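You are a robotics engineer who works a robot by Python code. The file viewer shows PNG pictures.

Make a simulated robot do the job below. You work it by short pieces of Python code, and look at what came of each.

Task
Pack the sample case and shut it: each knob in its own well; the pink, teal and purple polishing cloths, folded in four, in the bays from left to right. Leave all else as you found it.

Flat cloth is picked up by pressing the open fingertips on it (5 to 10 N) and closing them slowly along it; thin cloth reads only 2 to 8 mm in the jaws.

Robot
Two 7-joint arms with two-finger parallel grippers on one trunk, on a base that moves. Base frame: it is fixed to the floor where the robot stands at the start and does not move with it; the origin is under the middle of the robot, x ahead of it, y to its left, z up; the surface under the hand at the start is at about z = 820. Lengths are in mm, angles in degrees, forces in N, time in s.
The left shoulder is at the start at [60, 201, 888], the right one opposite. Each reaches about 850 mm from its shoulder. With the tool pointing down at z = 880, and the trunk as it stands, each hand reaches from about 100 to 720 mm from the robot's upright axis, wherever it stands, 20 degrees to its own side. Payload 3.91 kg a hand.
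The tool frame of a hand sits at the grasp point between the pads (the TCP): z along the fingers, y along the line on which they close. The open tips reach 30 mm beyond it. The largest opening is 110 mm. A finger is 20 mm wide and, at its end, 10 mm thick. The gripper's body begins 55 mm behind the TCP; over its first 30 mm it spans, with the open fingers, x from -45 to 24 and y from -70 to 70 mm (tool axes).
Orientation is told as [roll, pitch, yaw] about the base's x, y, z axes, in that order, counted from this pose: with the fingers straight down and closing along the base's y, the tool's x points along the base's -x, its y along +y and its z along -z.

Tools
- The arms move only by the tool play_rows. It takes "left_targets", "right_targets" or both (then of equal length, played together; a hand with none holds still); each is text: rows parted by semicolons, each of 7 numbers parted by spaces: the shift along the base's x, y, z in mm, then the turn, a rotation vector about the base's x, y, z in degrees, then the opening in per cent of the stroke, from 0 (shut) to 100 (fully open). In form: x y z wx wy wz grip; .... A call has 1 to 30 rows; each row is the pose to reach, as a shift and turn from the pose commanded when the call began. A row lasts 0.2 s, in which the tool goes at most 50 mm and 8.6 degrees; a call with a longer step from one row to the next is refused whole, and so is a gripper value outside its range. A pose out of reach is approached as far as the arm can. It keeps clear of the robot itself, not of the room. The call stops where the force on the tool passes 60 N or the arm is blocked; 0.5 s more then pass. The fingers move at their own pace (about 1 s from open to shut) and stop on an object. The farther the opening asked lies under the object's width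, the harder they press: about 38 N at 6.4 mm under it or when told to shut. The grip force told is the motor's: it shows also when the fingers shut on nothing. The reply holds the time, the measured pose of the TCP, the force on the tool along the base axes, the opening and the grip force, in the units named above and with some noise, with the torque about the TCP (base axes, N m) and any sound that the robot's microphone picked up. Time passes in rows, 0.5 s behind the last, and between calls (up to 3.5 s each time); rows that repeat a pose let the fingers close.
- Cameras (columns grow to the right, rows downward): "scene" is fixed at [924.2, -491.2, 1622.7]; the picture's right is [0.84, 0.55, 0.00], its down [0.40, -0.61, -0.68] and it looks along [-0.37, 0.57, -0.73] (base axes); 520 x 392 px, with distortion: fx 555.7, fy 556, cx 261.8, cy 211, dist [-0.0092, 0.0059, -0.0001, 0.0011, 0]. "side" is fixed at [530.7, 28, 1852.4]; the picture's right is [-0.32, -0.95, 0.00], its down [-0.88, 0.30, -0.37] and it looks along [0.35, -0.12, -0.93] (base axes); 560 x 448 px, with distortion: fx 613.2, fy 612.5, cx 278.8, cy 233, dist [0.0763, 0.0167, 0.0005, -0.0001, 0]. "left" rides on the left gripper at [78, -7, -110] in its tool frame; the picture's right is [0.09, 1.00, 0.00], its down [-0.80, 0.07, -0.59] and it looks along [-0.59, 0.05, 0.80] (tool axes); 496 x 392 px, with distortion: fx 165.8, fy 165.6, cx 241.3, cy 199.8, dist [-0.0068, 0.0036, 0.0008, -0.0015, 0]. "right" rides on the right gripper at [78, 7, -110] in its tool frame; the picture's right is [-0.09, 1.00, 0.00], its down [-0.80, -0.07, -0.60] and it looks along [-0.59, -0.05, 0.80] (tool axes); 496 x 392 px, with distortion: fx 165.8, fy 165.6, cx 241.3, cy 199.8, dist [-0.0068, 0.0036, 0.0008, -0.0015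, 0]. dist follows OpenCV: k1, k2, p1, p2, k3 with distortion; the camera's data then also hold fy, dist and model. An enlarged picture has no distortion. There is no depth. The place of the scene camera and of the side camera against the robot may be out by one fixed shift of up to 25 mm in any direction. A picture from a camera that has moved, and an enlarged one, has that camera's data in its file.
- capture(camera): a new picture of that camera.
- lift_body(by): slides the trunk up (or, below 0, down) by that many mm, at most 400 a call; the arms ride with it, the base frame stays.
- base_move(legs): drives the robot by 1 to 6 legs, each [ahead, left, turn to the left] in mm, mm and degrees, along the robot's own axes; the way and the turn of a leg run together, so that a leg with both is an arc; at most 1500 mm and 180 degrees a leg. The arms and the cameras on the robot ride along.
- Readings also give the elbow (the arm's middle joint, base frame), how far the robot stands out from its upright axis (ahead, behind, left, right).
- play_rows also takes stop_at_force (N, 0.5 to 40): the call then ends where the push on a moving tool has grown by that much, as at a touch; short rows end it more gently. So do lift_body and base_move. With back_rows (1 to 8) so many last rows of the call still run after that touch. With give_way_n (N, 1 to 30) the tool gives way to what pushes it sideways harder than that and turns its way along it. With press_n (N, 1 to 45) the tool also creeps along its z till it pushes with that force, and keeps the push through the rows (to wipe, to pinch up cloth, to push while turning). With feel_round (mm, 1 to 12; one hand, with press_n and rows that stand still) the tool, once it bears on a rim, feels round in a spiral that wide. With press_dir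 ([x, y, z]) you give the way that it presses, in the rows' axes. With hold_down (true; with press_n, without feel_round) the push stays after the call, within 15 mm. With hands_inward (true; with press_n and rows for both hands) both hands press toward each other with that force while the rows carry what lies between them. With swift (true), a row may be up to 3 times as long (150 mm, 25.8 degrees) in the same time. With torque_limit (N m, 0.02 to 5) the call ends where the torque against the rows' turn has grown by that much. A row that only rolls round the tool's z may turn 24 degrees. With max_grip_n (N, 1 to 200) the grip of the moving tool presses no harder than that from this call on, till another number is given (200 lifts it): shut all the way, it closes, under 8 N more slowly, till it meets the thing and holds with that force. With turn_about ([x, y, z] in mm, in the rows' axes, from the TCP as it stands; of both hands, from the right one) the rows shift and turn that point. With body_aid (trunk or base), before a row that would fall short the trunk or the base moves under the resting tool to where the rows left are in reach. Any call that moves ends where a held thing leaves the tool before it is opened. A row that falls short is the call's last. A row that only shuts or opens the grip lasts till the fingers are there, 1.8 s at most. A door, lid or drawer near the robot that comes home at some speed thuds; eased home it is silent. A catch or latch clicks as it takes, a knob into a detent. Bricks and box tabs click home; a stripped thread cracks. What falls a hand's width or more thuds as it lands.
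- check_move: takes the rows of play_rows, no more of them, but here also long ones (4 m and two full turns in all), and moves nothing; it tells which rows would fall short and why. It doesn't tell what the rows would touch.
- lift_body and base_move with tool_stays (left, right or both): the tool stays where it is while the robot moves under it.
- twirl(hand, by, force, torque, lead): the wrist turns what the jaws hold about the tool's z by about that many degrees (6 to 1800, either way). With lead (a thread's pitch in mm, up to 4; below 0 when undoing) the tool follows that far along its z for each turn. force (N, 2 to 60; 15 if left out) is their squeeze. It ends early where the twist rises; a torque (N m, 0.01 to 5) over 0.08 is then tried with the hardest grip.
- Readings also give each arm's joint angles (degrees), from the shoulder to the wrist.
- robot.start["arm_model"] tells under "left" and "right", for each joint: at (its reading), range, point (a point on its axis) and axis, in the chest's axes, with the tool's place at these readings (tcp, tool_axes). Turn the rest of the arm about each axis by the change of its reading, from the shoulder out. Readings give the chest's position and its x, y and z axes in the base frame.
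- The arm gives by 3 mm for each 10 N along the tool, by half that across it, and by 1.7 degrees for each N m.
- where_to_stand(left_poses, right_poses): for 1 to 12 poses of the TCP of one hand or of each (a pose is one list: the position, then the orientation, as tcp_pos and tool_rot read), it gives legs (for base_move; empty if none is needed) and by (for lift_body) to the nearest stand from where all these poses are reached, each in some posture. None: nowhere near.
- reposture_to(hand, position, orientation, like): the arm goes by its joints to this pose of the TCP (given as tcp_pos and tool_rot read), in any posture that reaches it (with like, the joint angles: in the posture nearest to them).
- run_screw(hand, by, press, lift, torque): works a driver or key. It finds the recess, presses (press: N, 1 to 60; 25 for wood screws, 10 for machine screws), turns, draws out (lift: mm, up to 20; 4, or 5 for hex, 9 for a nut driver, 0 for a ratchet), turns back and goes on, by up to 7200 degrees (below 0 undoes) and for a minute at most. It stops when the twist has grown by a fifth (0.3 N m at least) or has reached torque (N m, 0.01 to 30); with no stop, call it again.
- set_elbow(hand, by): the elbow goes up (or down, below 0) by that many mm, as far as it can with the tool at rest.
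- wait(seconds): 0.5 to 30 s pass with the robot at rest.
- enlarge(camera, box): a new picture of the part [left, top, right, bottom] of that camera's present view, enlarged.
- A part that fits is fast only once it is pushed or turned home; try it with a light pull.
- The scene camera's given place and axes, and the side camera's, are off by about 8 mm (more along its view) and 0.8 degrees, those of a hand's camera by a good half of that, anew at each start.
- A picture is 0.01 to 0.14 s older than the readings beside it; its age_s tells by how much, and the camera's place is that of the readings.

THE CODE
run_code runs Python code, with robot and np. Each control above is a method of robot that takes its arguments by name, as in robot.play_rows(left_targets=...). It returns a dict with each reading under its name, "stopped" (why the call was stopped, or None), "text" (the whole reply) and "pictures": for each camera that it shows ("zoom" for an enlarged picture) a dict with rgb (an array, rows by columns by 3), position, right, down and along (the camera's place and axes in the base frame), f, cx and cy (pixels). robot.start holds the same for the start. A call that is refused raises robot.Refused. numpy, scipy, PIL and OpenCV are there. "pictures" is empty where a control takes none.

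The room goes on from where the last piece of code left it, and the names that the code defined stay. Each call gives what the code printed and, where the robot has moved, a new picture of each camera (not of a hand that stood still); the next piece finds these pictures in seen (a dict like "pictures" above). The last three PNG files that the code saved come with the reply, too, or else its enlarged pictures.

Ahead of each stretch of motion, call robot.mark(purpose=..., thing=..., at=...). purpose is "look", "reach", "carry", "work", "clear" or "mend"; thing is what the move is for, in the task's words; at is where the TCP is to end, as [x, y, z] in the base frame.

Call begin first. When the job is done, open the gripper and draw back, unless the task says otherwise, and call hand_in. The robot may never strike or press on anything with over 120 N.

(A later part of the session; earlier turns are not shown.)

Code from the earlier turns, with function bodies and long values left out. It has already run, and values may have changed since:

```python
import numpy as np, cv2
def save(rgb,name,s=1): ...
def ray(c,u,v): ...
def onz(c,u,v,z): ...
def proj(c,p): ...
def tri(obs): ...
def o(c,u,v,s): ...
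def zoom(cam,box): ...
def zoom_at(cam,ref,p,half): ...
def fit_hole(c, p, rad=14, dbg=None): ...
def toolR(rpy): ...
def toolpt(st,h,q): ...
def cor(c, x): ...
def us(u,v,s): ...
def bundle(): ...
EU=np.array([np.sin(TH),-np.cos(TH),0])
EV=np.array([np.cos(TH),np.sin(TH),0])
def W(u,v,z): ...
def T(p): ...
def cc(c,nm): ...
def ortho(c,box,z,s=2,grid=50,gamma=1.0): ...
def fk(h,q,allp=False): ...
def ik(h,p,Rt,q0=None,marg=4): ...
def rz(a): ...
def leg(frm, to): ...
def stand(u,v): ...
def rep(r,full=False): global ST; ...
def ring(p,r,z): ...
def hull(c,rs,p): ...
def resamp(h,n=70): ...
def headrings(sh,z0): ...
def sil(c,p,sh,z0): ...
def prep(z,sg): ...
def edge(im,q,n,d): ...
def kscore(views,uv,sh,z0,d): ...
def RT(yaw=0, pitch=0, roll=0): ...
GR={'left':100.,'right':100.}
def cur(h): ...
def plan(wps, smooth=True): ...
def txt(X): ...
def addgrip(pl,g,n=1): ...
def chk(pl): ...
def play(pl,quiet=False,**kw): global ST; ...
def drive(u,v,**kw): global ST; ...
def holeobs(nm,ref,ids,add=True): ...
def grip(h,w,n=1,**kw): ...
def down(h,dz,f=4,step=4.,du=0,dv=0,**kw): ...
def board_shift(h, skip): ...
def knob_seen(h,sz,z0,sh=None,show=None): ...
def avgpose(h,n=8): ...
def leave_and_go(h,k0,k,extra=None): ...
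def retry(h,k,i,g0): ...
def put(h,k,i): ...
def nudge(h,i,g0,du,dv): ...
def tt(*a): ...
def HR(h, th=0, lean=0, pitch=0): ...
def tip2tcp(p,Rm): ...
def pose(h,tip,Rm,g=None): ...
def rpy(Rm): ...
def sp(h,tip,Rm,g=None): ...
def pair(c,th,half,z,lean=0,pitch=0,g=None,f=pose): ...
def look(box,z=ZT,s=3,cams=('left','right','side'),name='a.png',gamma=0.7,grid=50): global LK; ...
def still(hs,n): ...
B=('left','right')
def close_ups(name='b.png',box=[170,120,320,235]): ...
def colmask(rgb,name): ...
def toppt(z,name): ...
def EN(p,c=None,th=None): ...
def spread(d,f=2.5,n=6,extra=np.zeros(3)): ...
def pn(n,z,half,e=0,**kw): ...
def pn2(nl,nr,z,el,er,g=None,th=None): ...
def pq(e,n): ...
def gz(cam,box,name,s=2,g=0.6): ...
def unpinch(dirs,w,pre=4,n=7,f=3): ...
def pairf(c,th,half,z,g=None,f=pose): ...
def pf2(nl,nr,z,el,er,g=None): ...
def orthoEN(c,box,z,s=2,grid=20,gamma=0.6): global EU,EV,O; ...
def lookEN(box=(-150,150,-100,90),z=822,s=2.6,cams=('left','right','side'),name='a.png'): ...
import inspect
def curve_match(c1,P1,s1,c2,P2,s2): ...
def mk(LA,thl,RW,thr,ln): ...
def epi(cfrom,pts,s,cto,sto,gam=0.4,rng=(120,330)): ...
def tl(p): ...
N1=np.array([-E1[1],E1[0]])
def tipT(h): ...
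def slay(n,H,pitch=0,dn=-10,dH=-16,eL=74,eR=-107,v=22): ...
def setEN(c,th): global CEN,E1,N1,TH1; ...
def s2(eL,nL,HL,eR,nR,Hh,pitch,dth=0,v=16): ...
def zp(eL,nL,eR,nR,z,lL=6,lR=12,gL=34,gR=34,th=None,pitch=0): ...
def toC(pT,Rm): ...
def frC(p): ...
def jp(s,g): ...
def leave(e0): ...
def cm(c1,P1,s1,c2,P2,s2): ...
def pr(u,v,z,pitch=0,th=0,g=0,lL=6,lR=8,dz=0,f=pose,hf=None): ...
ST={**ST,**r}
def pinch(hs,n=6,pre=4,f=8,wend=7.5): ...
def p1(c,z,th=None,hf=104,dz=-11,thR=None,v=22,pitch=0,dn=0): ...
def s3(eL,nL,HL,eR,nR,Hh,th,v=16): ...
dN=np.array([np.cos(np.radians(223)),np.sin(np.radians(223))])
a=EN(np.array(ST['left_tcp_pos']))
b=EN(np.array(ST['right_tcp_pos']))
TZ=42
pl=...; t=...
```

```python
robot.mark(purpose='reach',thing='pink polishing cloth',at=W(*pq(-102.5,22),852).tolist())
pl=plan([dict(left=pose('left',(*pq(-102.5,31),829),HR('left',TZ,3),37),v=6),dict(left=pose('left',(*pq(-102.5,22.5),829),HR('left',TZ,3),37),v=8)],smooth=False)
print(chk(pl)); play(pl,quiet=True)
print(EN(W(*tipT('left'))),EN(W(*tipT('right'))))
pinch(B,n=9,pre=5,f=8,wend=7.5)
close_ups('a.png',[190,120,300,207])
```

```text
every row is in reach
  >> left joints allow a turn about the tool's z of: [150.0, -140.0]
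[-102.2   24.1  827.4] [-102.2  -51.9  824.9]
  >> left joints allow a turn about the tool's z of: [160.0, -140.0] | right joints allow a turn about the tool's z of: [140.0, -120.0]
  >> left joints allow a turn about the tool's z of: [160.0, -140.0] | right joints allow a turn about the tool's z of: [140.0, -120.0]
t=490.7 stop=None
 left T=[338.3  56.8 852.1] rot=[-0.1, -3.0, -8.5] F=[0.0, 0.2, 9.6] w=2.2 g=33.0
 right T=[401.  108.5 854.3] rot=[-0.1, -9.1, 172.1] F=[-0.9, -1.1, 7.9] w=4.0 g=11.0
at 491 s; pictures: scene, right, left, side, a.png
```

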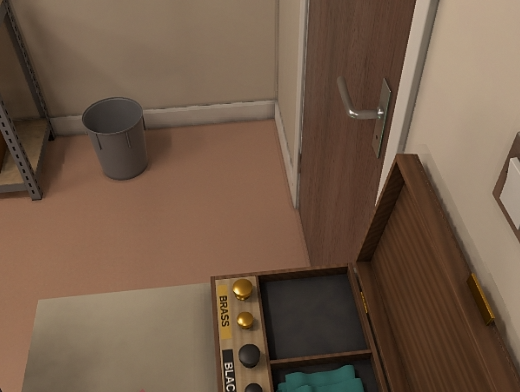

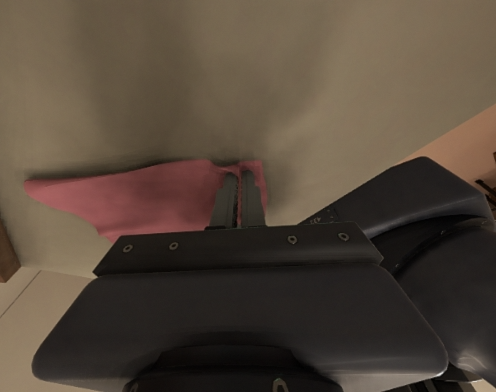

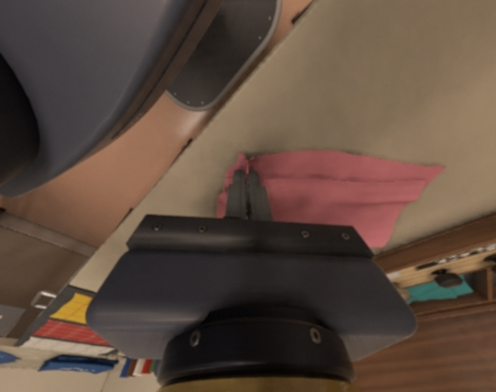

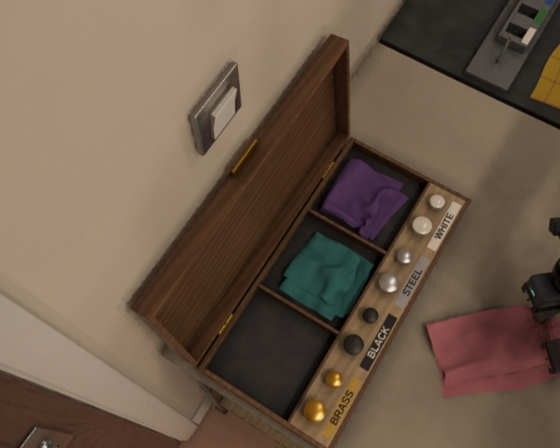

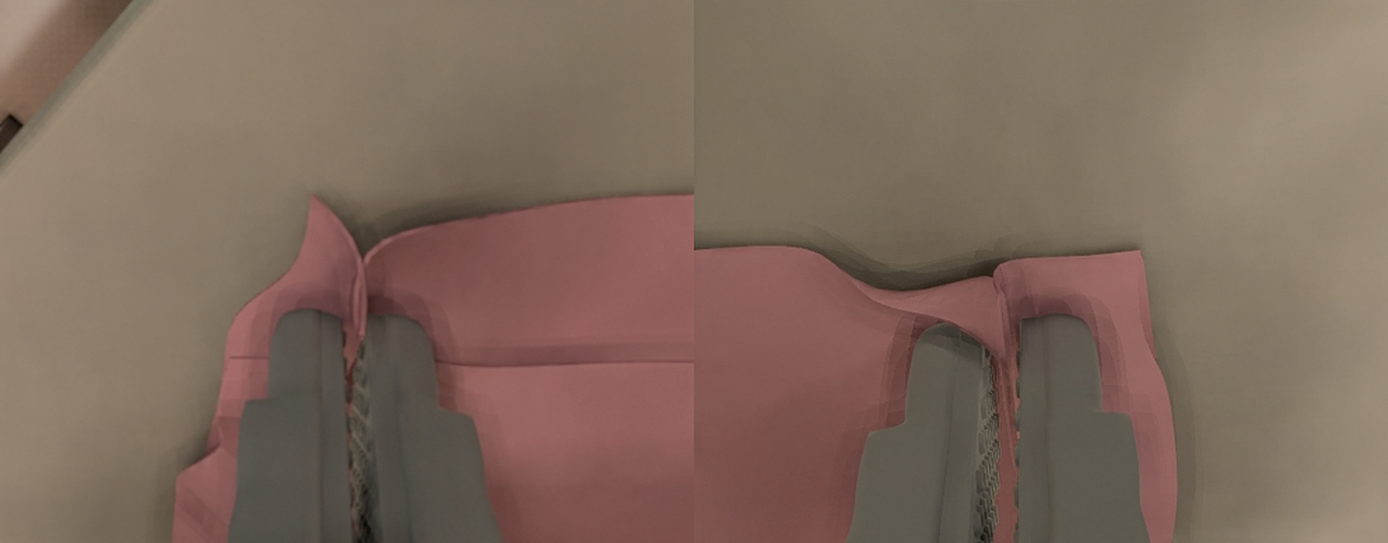

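```python
r=robot.play_rows(right_targets='0 0 0 0 0 0 0',max_grip_n=200); ST={**ST,**r}; rep(ST)
if ST['right_grip_force']<25:
    r=robot.play_rows(right_targets='0 0 0 0 0 0 4.5; 0 0 0 0 0 0 0; 0 0 0 0 0 0 0'); ST={**ST,**r}; rep(ST)
GR['right']=0.
if ST['right_grip_force']>25:
    robot.mark(purpose='carry',thing='pink polishing cloth',at=W(100,445,870).tolist())
    pl=plan([dict(**zp(-100,24,-100,-52,850,3,9,0,0),v=10)]); play(pl)
close_ups('a.png',[180,110,310,213])
```

```text
t=491.0 stop=None
 left T=[338.3  56.8 852.1] rot=[-0.1, -3.0, -8.5] F=[-0.3, 0.3, 10.4] w=2.2 g=33.4
 right T=[401.  108.5 854.3] rot=[-0.1, -9.1, 172.1] F=[-0.3, 0.2, 7.1] w=4.0 g=10.7
t=492.9 stop=None
 left T=[338.3  56.8 852.1] rot=[-0.1, -3.0, -8.5] F=[-0.6, -0.2, 9.4] w=2.2 g=33.9
 right T=[401.2 108.5 854.8] rot=[-0.1, -9.2, 172.1] F=[-0.2, -0.4, 1.4] w=2.8 g=38.3
t=494.3 stop=None
 left T=[336.7  56.4 875.8] rot=[0.3, -2.7, -7.9] F=[2.5, -1.3, 0.1] w=2.2 g=33.6
 right T=[399.3 108.8 874.6] rot=[0.5, -9.0, 171.4] F=[-2.8, 1.2, 0.1] w=2.8 g=37.6
  >> left joints allow a turn about the tool's z of: [160.0, -140.0] | right joints allow a turn about the tool's z of: [140.0, -120.0]
at 494 s; pictures: scene, right, left, side, a.png
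```

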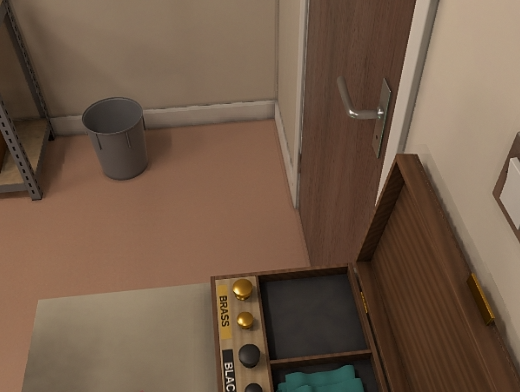

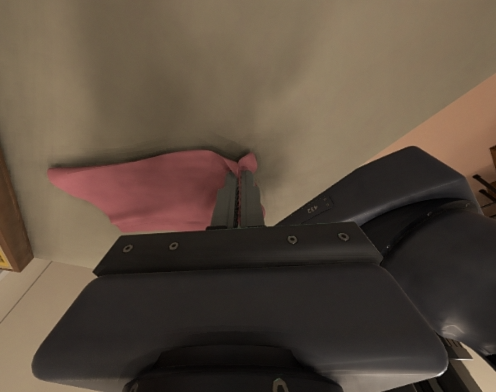

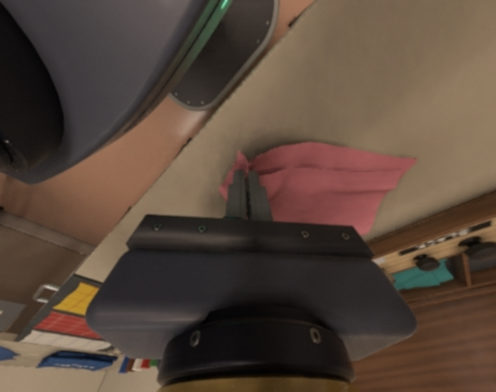

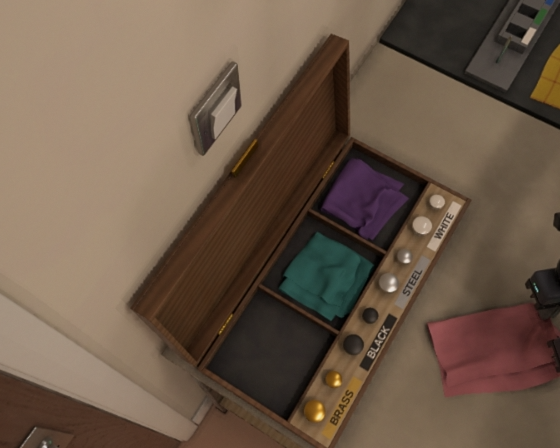

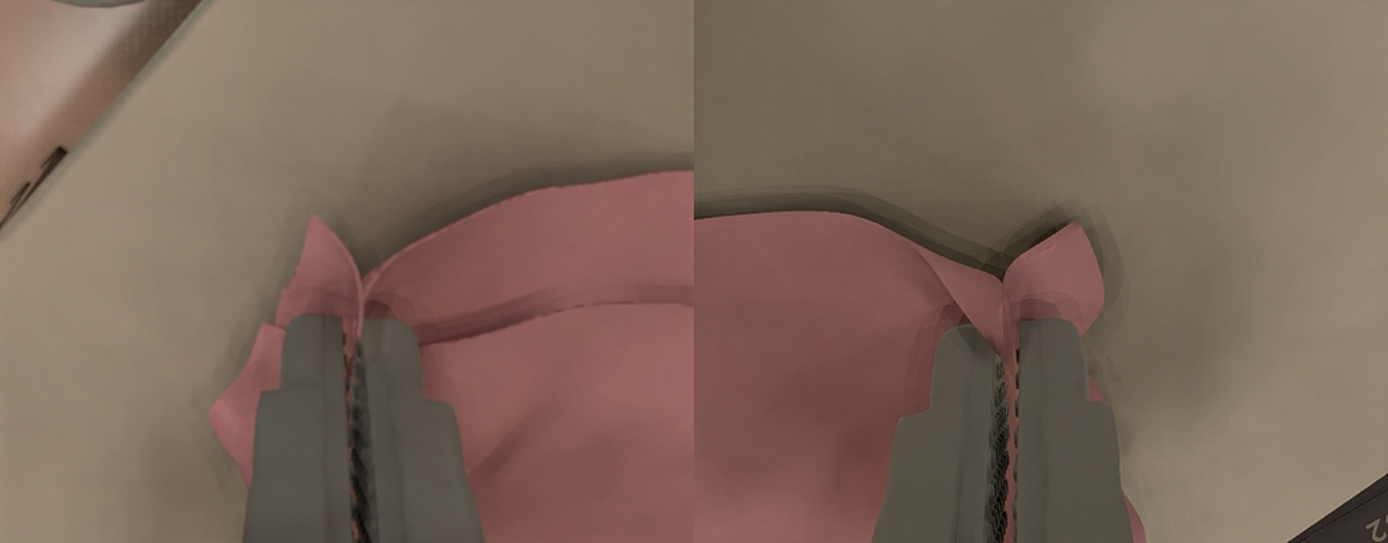

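```python
HF=36.5; UB=104
sh=np.array([305-112,-228+256,0.])
lift=[dict(**pr(*pq(-84,-13),900,0,TZ,lL=4,lR=9),v=22),dict(**pr(*pq(-36,-8),1000,2,TZ-8,lL=6,lR=9),v=34),dict(**pr(UB+sh[0],215,1062,5,10,lL=8,lR=9),v=36),dict(**pr(UB+sh[0],250+sh[1],1062,7,0,lL=9,lR=9),v=24)]
for pe,ln in [(0,9),(2,12),(4,9),(4,12),(6,9)]:
    P=[(258,1042,7),(330,1040,11),(385,1014,17),(440,974,25),(482,941,32),(520,929,38),(498,914,31),(470,888,20),(450,861,pe+6),(443,836,pe)]
    t=chk(plan(lift+[dict(**pr(UB,v,z,p,f=sp,lL=ln,lR=ln)) for v,z,p in P]+[dict(**pr(UB,425,831,max(0,pe-4),f=sp,lL=ln,lR=ln))])); print(pe,ln,t[:330])
```

```text
0 9 every row is in reach
2 12 every row is in reach
4 9 every row is in reach
4 12 every row is in reach
6 9 every row is in reach
at 494 s; pictures: scene, side
```

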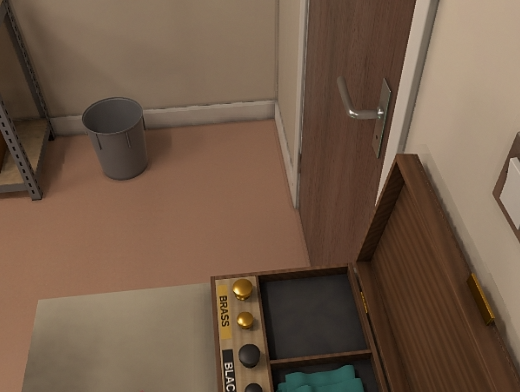

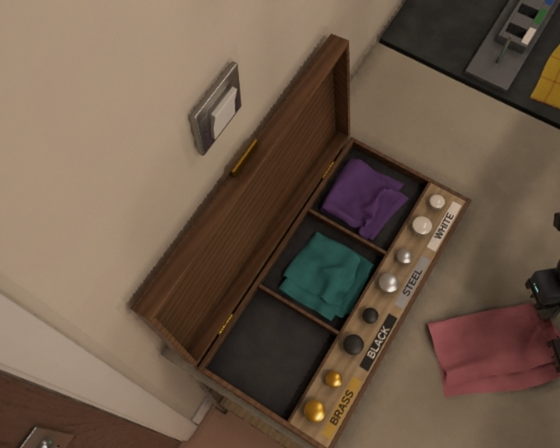

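```python
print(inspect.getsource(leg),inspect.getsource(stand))
pl=plan(lift); t=chk(pl); print(t)
if 'every row' in t:
    play(pl,quiet=True)
    s1=stand(298,-257); s2_=stand(112,-257)
    r=robot.base_move(legs=[leg(ST['robot x, y, heading'],s1),leg(s1,s2_)]); ST={**ST,**r}; rep(ST); print(r['stopped'],T([*r['robot x, y, heading'][:2],0]).round(),r['robot x, y, heading'][2])
```

```text
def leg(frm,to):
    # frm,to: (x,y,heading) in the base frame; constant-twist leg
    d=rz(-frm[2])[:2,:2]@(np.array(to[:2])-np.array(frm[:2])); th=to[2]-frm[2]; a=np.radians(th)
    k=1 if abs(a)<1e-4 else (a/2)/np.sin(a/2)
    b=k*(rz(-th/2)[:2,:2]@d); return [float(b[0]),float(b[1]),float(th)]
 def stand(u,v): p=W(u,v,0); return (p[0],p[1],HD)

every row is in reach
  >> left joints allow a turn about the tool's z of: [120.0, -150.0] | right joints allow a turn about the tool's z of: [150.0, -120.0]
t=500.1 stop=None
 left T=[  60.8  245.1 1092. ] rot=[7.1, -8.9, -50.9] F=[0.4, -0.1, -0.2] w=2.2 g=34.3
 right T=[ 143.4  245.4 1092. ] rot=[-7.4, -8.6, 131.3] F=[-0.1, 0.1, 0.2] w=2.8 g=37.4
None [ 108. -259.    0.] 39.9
at 500 s; pictures: scene, right, left, side
```

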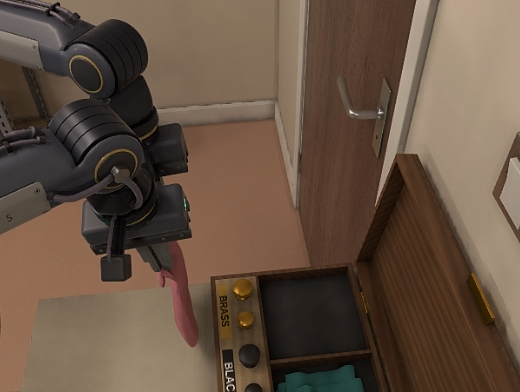

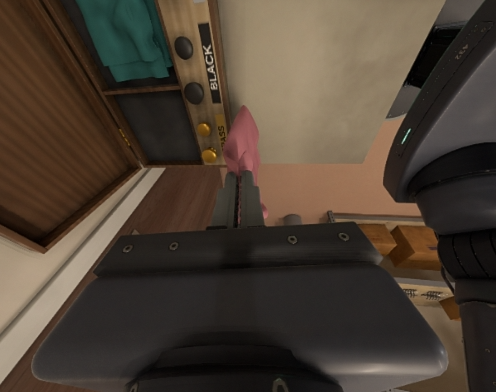

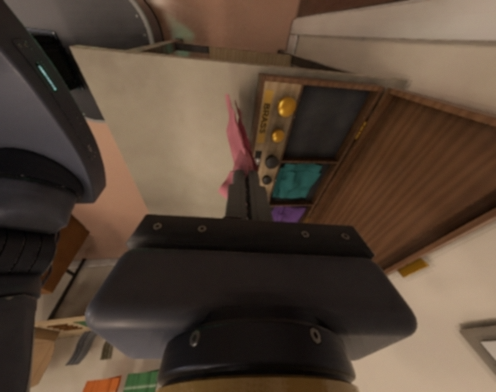

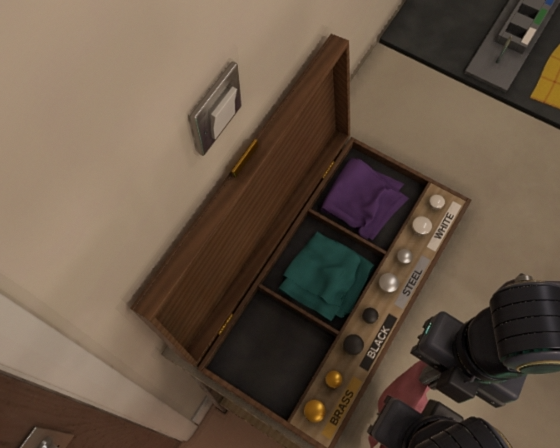

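```python
zl=gz('left',[190,90,290,190],'a.png',2,0.8)
zr=gz('right',[195,90,295,200],'b.png',2,0.8)
zs=gz('side',[345,360,435,448],'c.png',1.8,0.8)
```

```text
at 501 s; pictures: a.png, b.png, c.png
```

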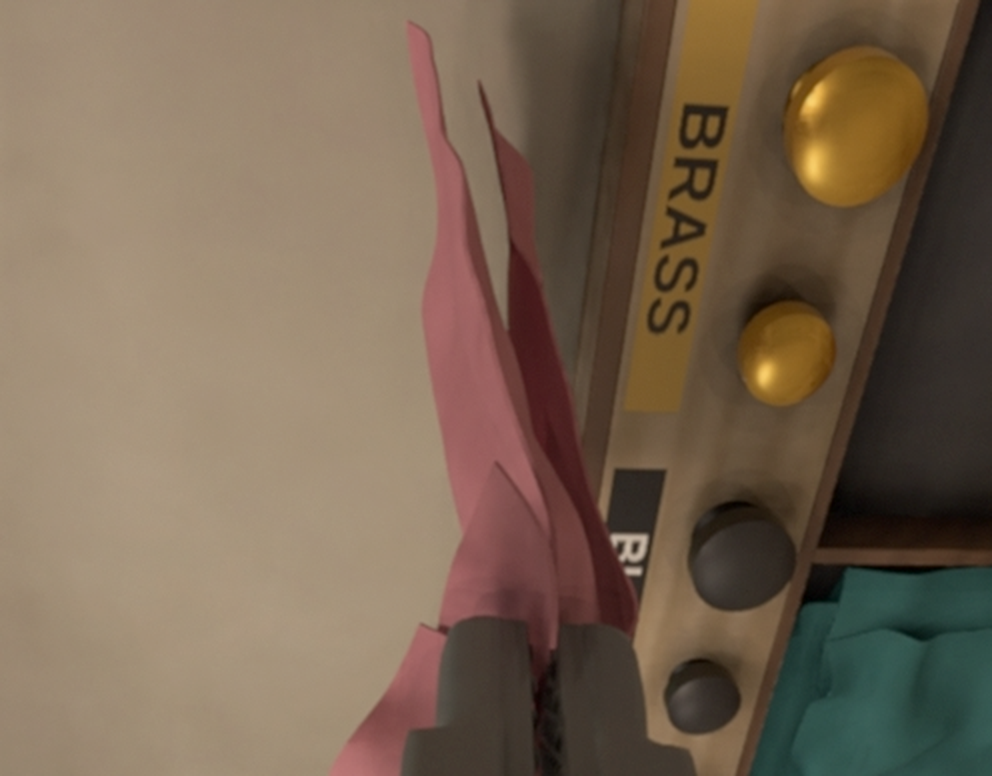

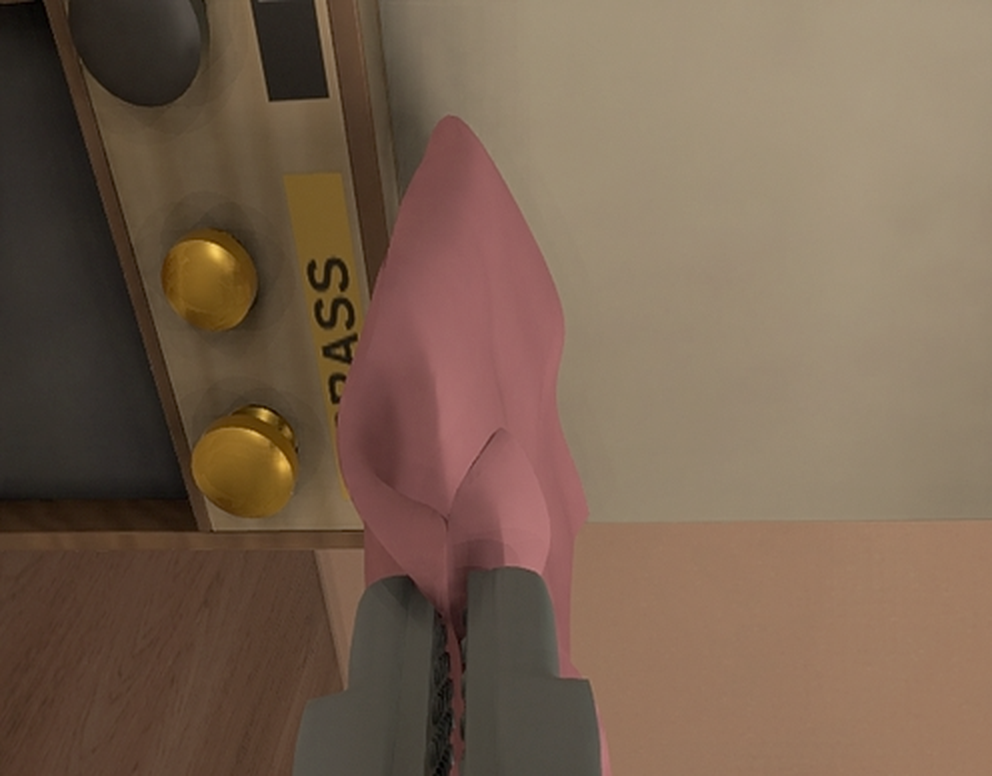

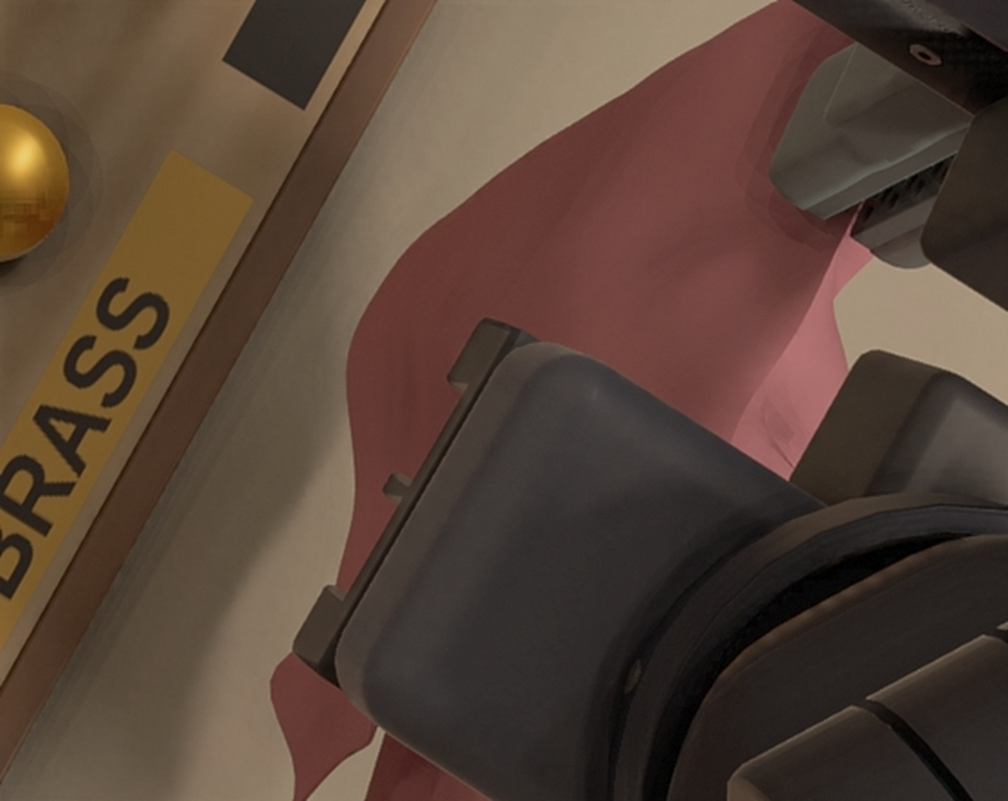

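```python
print(tipT('left'),tipT('right'),HF,UB)
```

```text
[  65.47119076  248.76409408 1062.58847616] [ 138.88252335  249.10987161 1062.58436431] 36.5 104
at 501 s; pictures: none, as the robot has not moved
```

```python
a=gz('scene',[0,0,520,392],'a.png',2,0.8)
b=robot.capture(camera='side')['pictures']['side']
save(b['rgb'],'b.png')
l=robot.capture(camera='left')['pictures']['left']; r=robot.capture(camera='right')['pictures']['right']
save(np.hstack([l['rgb'],r['rgb']]),'c.png')
```

```text
at 501 s; pictures: a.png, b.png, c.png
```

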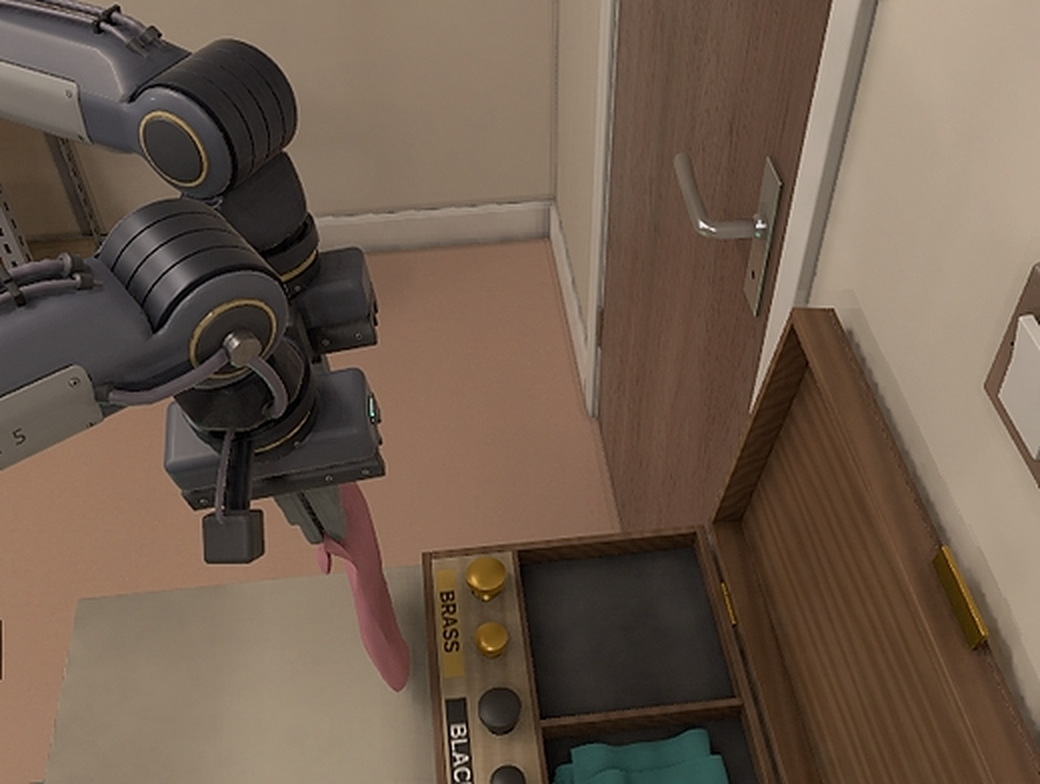

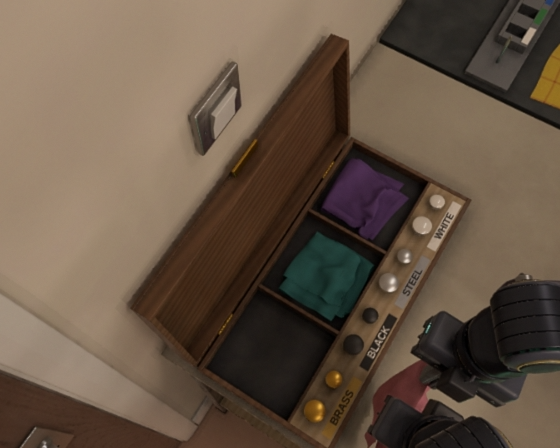

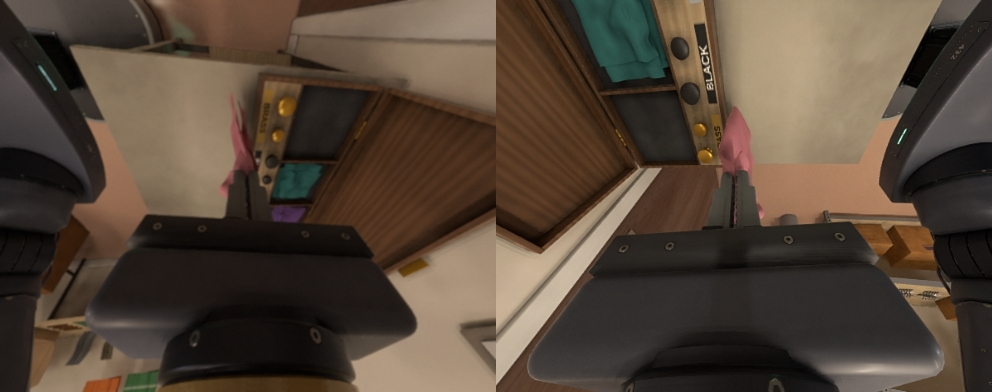

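```python
A=cc(a,'scene'); L=cc(l,'left'); R_=cc(r,'right')
print(a['rgb'].shape)
print(tt(o(A,398,690,2),(R_,240,107)))
for z in (840,850,860,870):
    print(z,T(onz(L,231,95,z)).round(),T(onz(L,241,100,z)).round(),T(onz(R_,240,107,z)).round())
```

```text
(392, 520, 3)
(array([142.5, 277.8, 852. ]), [2.3, 2.3])
840 [ 45. 249. 840.] [ 52. 268. 840.] [138. 281. 840.]
850 [ 43. 248. 850.] [ 50. 267. 850.] [140. 280. 850.]
860 [ 41. 247. 860.] [ 47. 265. 860.] [143. 278. 860.]
870 [ 38. 246. 870.] [ 45. 264. 870.] [146. 277. 870.]
at 501 s; pictures: none, as the robot has not moved
```

```python
UB=105
robot.mark(purpose='work',thing='pink polishing cloth',at=[float(x) for x in W(UB+HF,520,950)])
pl=plan([dict(**pr(UB,v,z,p,lL=9,lR=9),v=20) for v,z,p in [(260,1046,7),(330,1043,11),(385,1017,17),(440,977,25),(482,944,32),(520,932,38)]])
print(chk(pl))
```

```text
every row is in reach
at 501 s; pictures: scene, side
```

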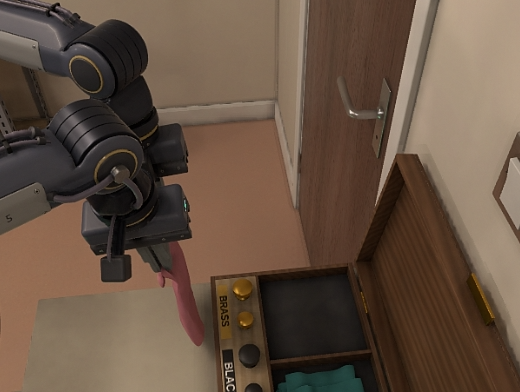

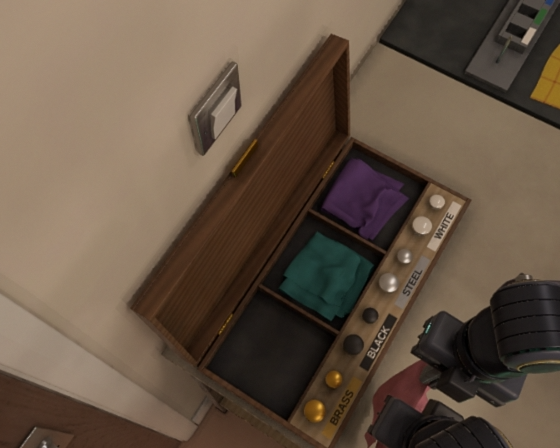

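```python
play(pl)
look((0,200,335,565),828,2.6)
a=gz('scene',[180,200,400,392],'b.png',2,0.7)
```

```text
t=506.2 stop=None
 left T=[ 66.5 502.2 953.9] rot=[38.3, -7.1, -55.7] F=[-0.5, -0.1, -0.3] w=2.2 g=33.7
 right T=[149.2 501.6 955.2] rot=[-38.4, -6.9, 135.3] F=[-0.6, 1.0, 0.8] w=2.5 g=38.0
  >> left joints allow a turn about the tool's z of: [110.0, -150.0] | right joints allow a turn about the tool's z of: [150.0, -110.0]
at 509 s; pictures: scene, right, left, side, a.png, b.png
```

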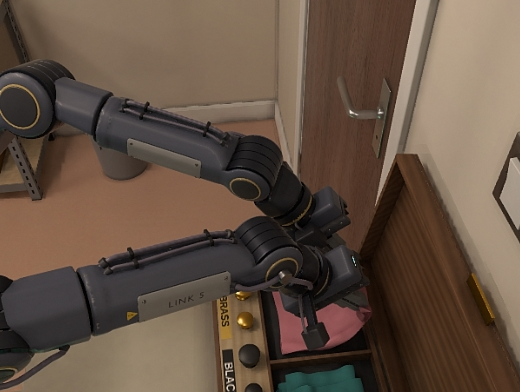

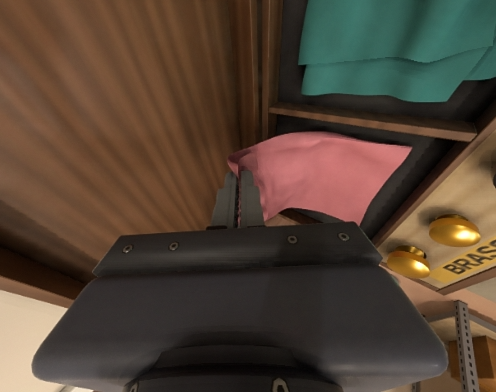

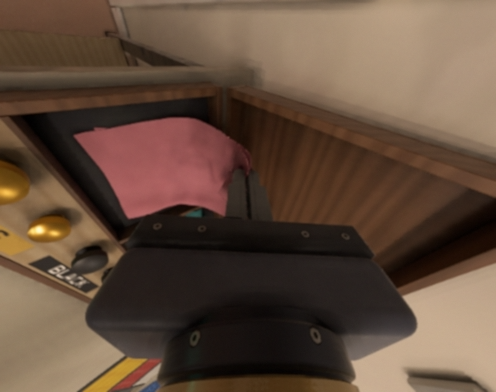

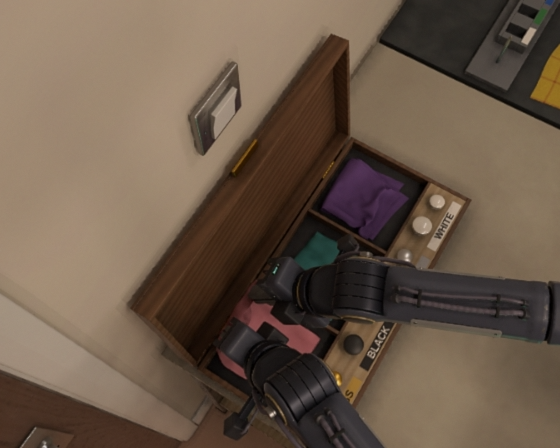

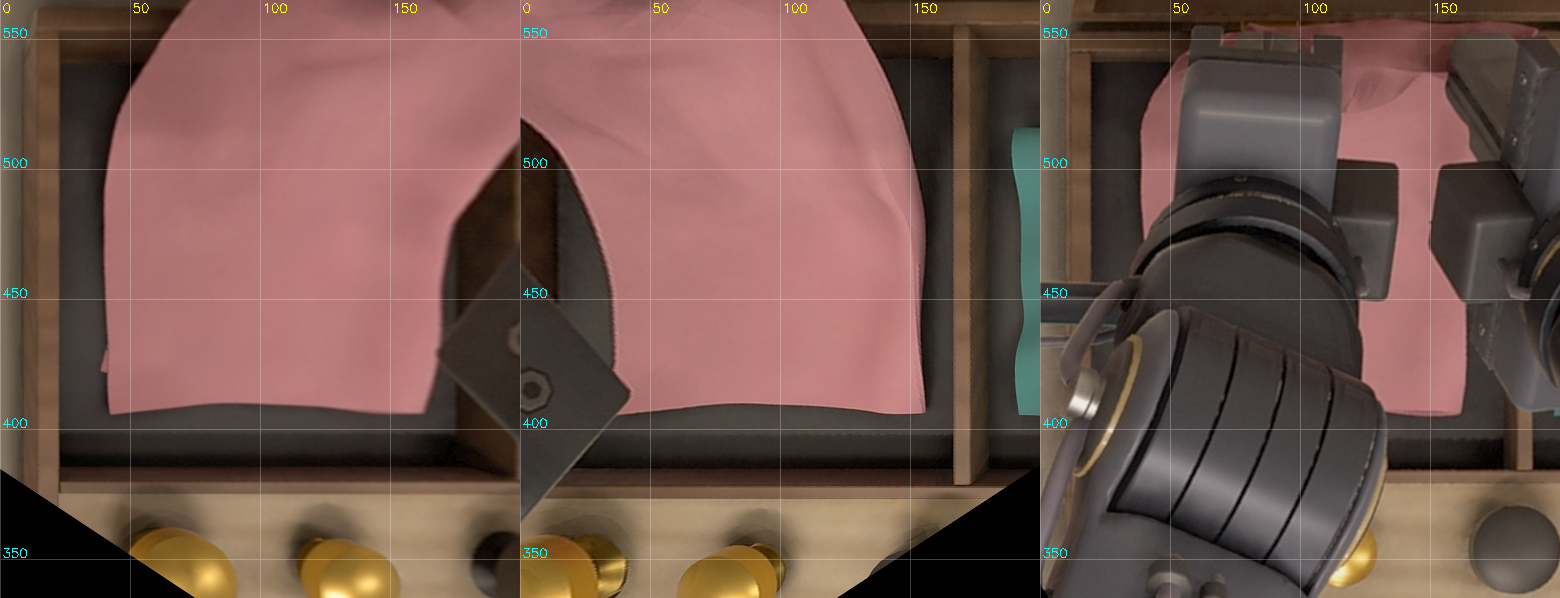

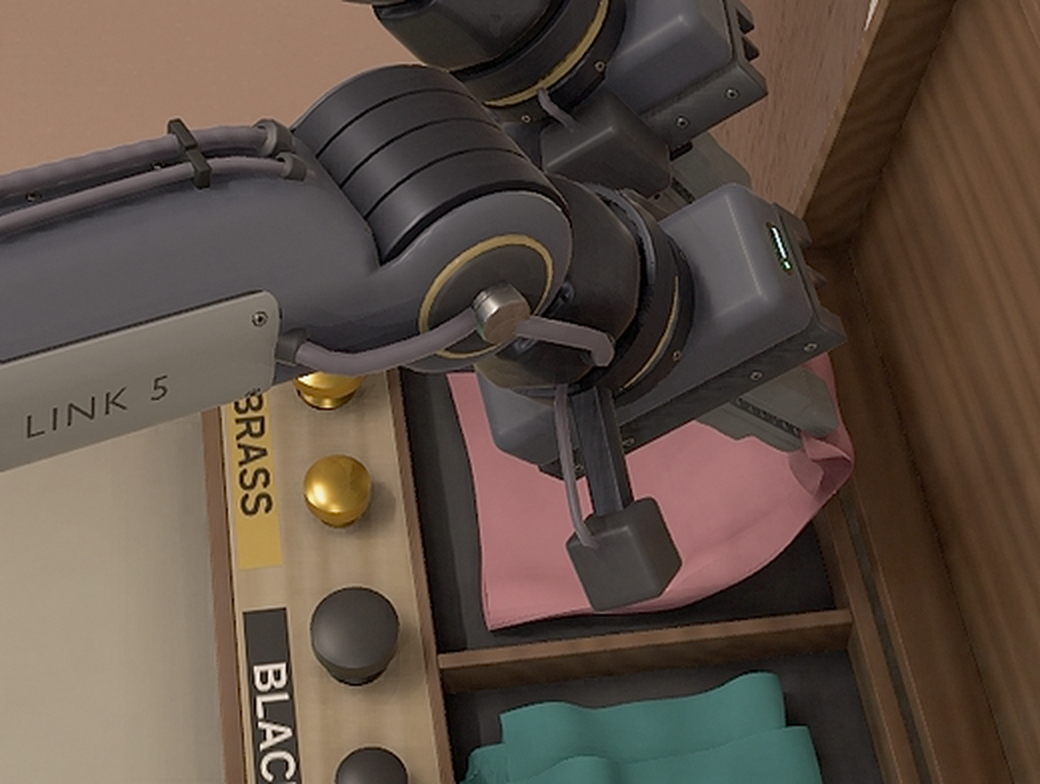

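```python
UB=105.5
robot.mark(purpose='work',thing='pink polishing cloth',at=[float(x) for x in W(UB+HF,450,865)])
pl=plan([dict(**pr(UB,v,z,p,lL=9,lR=9),v=14) for v,z,p in [(500,915,31),(474,889,20),(456,862,8),(450,841,3)]])
print(chk(pl))
```

```text
every row is in reach
at 509 s; pictures: scene, side
```

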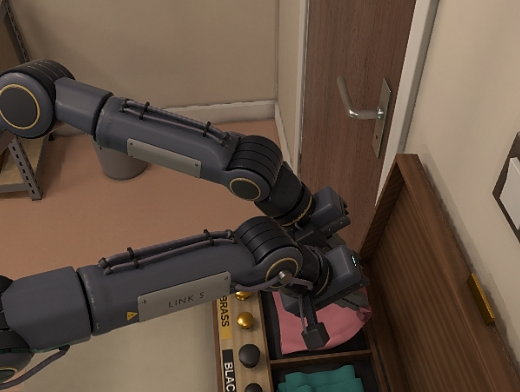

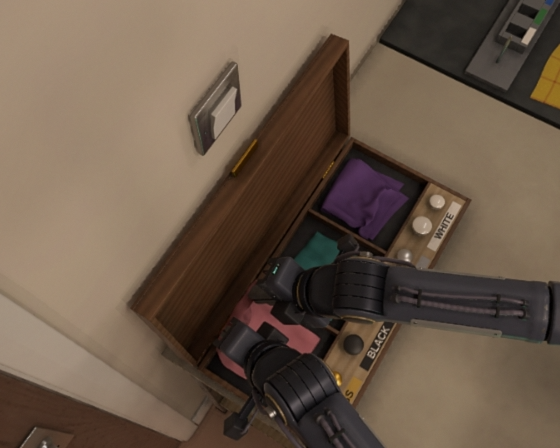

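```python
best=None
for pe in (0,1.5,3):
    t=chk(plan([dict(**pr(UB,v,z,p,lL=9,lR=9),v=14) for v,z,p in [(500,915,31),(474,889,20),(456,862,8),(450,841,pe),(450,824,pe)]]))
    print(pe,t[:200])
    if best is None and t.startswith('every'): best=pe
pl=plan([dict(**pr(UB,v,z,p,lL=9,lR=9),v=14) for v,z,p in [(500,915,31),(474,889,20),(456,862,8),(450,841,best)]])
play(pl)
look((0,200,335,565),830,2.6)
a=gz('scene',[180,200,400,392],'b.png',2,0.7)
```

```text
0 left hand would fall short: row 9, 10, 11 (row 9: joint 4 at its end (1 is at the shoulder); short by 11.0 mm and 3.0 degrees; no clear posture reaches the last pose from here; it does with the base 1
1.5 left hand would fall short: row 10, 11 (row 10: joint 4 at its end (1 is at the shoulder); short by 10.0 mm and 1.0 degrees; the last pose is in reach with the trunk moved by 50.0 mm; with body_aid th
3 every row is in reach
t=512.0 stop=None
 left T=[ 64.3 448.9 872.2] rot=[3.2, -8.7, -50.6] F=[0.5, -0.1, 0.5] w=2.2 g=34.4
 right T=[144.4 448.6 870.8] rot=[-3.1, -9.5, 130.3] F=[0.0, -1.4, 0.2] w=2.5 g=38.1
  >> left joints allow a turn about the tool's z of: [90.0, -150.0] | right joints allow a turn about the tool's z of: [0.0, 0.0]
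at 512 s; pictures: scene, right, left, side, a.png, b.png
```

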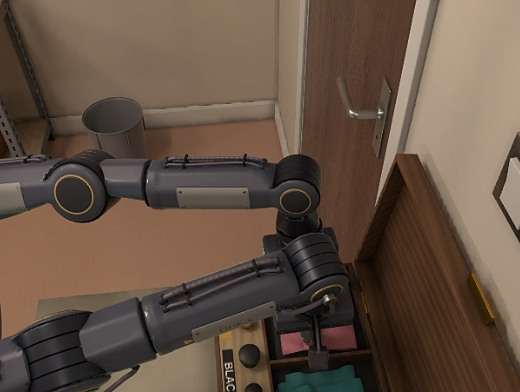

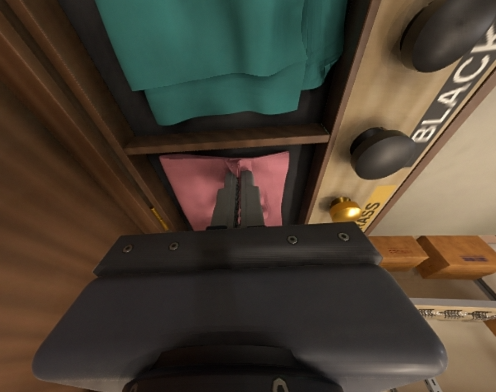

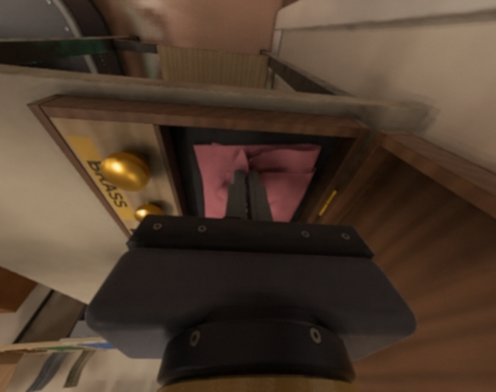

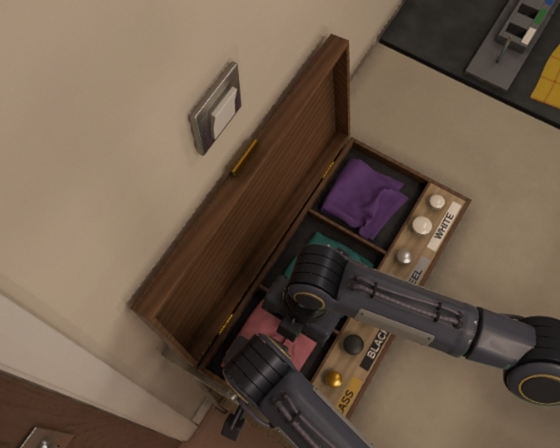

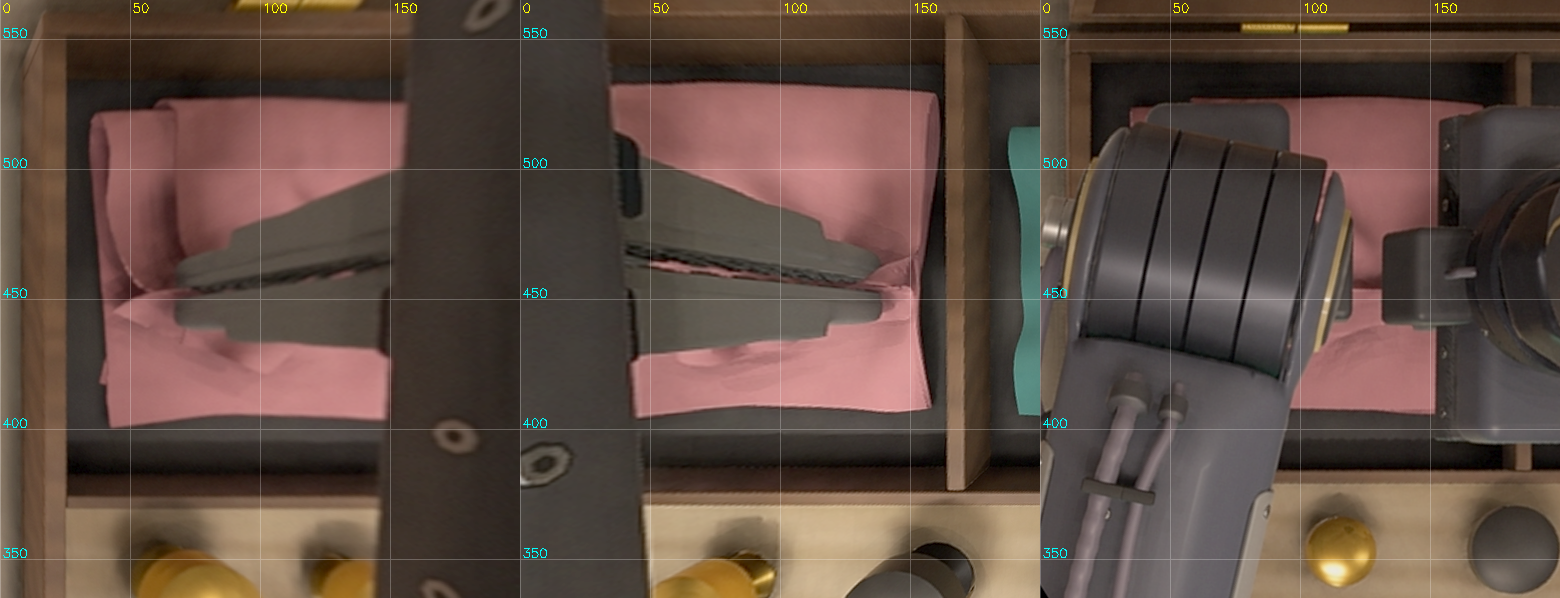

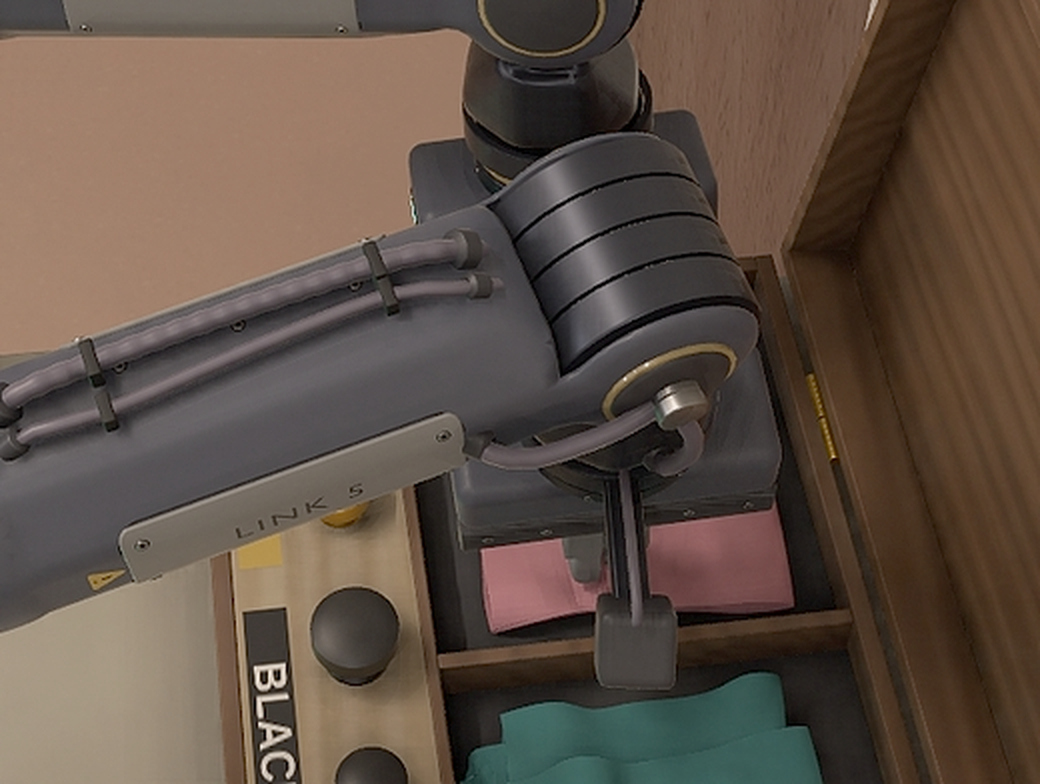

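```python
down(B,14,f=2.5,step=3)
print(tipT('left'),tipT('right'))
unpinch({'left':(0,-1),'right':(0,-1)},37,pre=3,n=8,f=3.5)
print(tipT('left'),tipT('right'))
robot.mark(purpose='clear',thing='pink polishing cloth',at=[float(x) for x in W(UB+HF,428,915)])
pl=plan([dict(**pr(UB,430,885,5,lL=9,lR=9,g=37),v=20)])
print(chk(pl))
play(pl)
look((0,200,335,565),830,2.6)
a=gz('scene',[180,200,400,392],'b.png',2,0.7)
```

```text
t=513.4 stop=stopped in row 4 (right hand): the force on the tool changed by as much as was asked; the commanded pose now lies on the row's line, as far along as the tool got
 left T=[ 62.7 448.2 865.3] rot=[3.1, -8.9, -50.6] F=[-0.4, 0.3, -0.7] w=2.2 g=33.7
 right T=[143.9 449.1 865.3] rot=[-3.1, -9.3, 130.3] F=[1.6, -0.2, 0.8] w=2.5 g=37.3
  >> left joints allow a turn about the tool's z of: [90.0, -150.0] | right joints allow a turn about the tool's z of: [150.0, -90.0] | stopped in row 4 (right hand): the force on the tool changed by as much as was asked; the commanded pose now lies on the row's line, as far along as the tool got
[ 67.32374334 449.75270384 835.70457536] [139.09030951 450.72739047 835.73765137]
t=516.0 stop=None
 left T=[ 61.6 429.  861.2] rot=[3.1, -8.8, -50.6] F=[0.3, 0.9, 3.5] w=36.8 g=0.1
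 right T=[144.1 429.2 862.9] rot=[-3.1, -9.3, 130.2] F=[0.4, 0.5, 3.9] w=37.0 g=0.1
  >> left joints allow a turn about the tool's z of: [100.0, -150.0] | right joints allow a turn about the tool's z of: [150.0, -100.0]
[ 66.20611143 430.56272312 831.59653167] [139.22905161 430.80017085 833.33765137]
every row is in reach
t=517.4 stop=None
 left T=[ 66.  427.9 913.5] rot=[4.8, -9.0, -50.8] F=[0.1, -0.5, -0.2] w=37.2 g=0.0
 right T=[148.7 428.  912.9] rot=[-4.8, -9.0, 130.9] F=[-0.1, -0.3, -0.5] w=37.1 g=0.0
  >> left joints allow a turn about the tool's z of: [100.0, -150.0] | right joints allow a turn about the tool's z of: [150.0, -100.0]
at 517 s; pictures: scene, right, left, side, a.png, b.png
```

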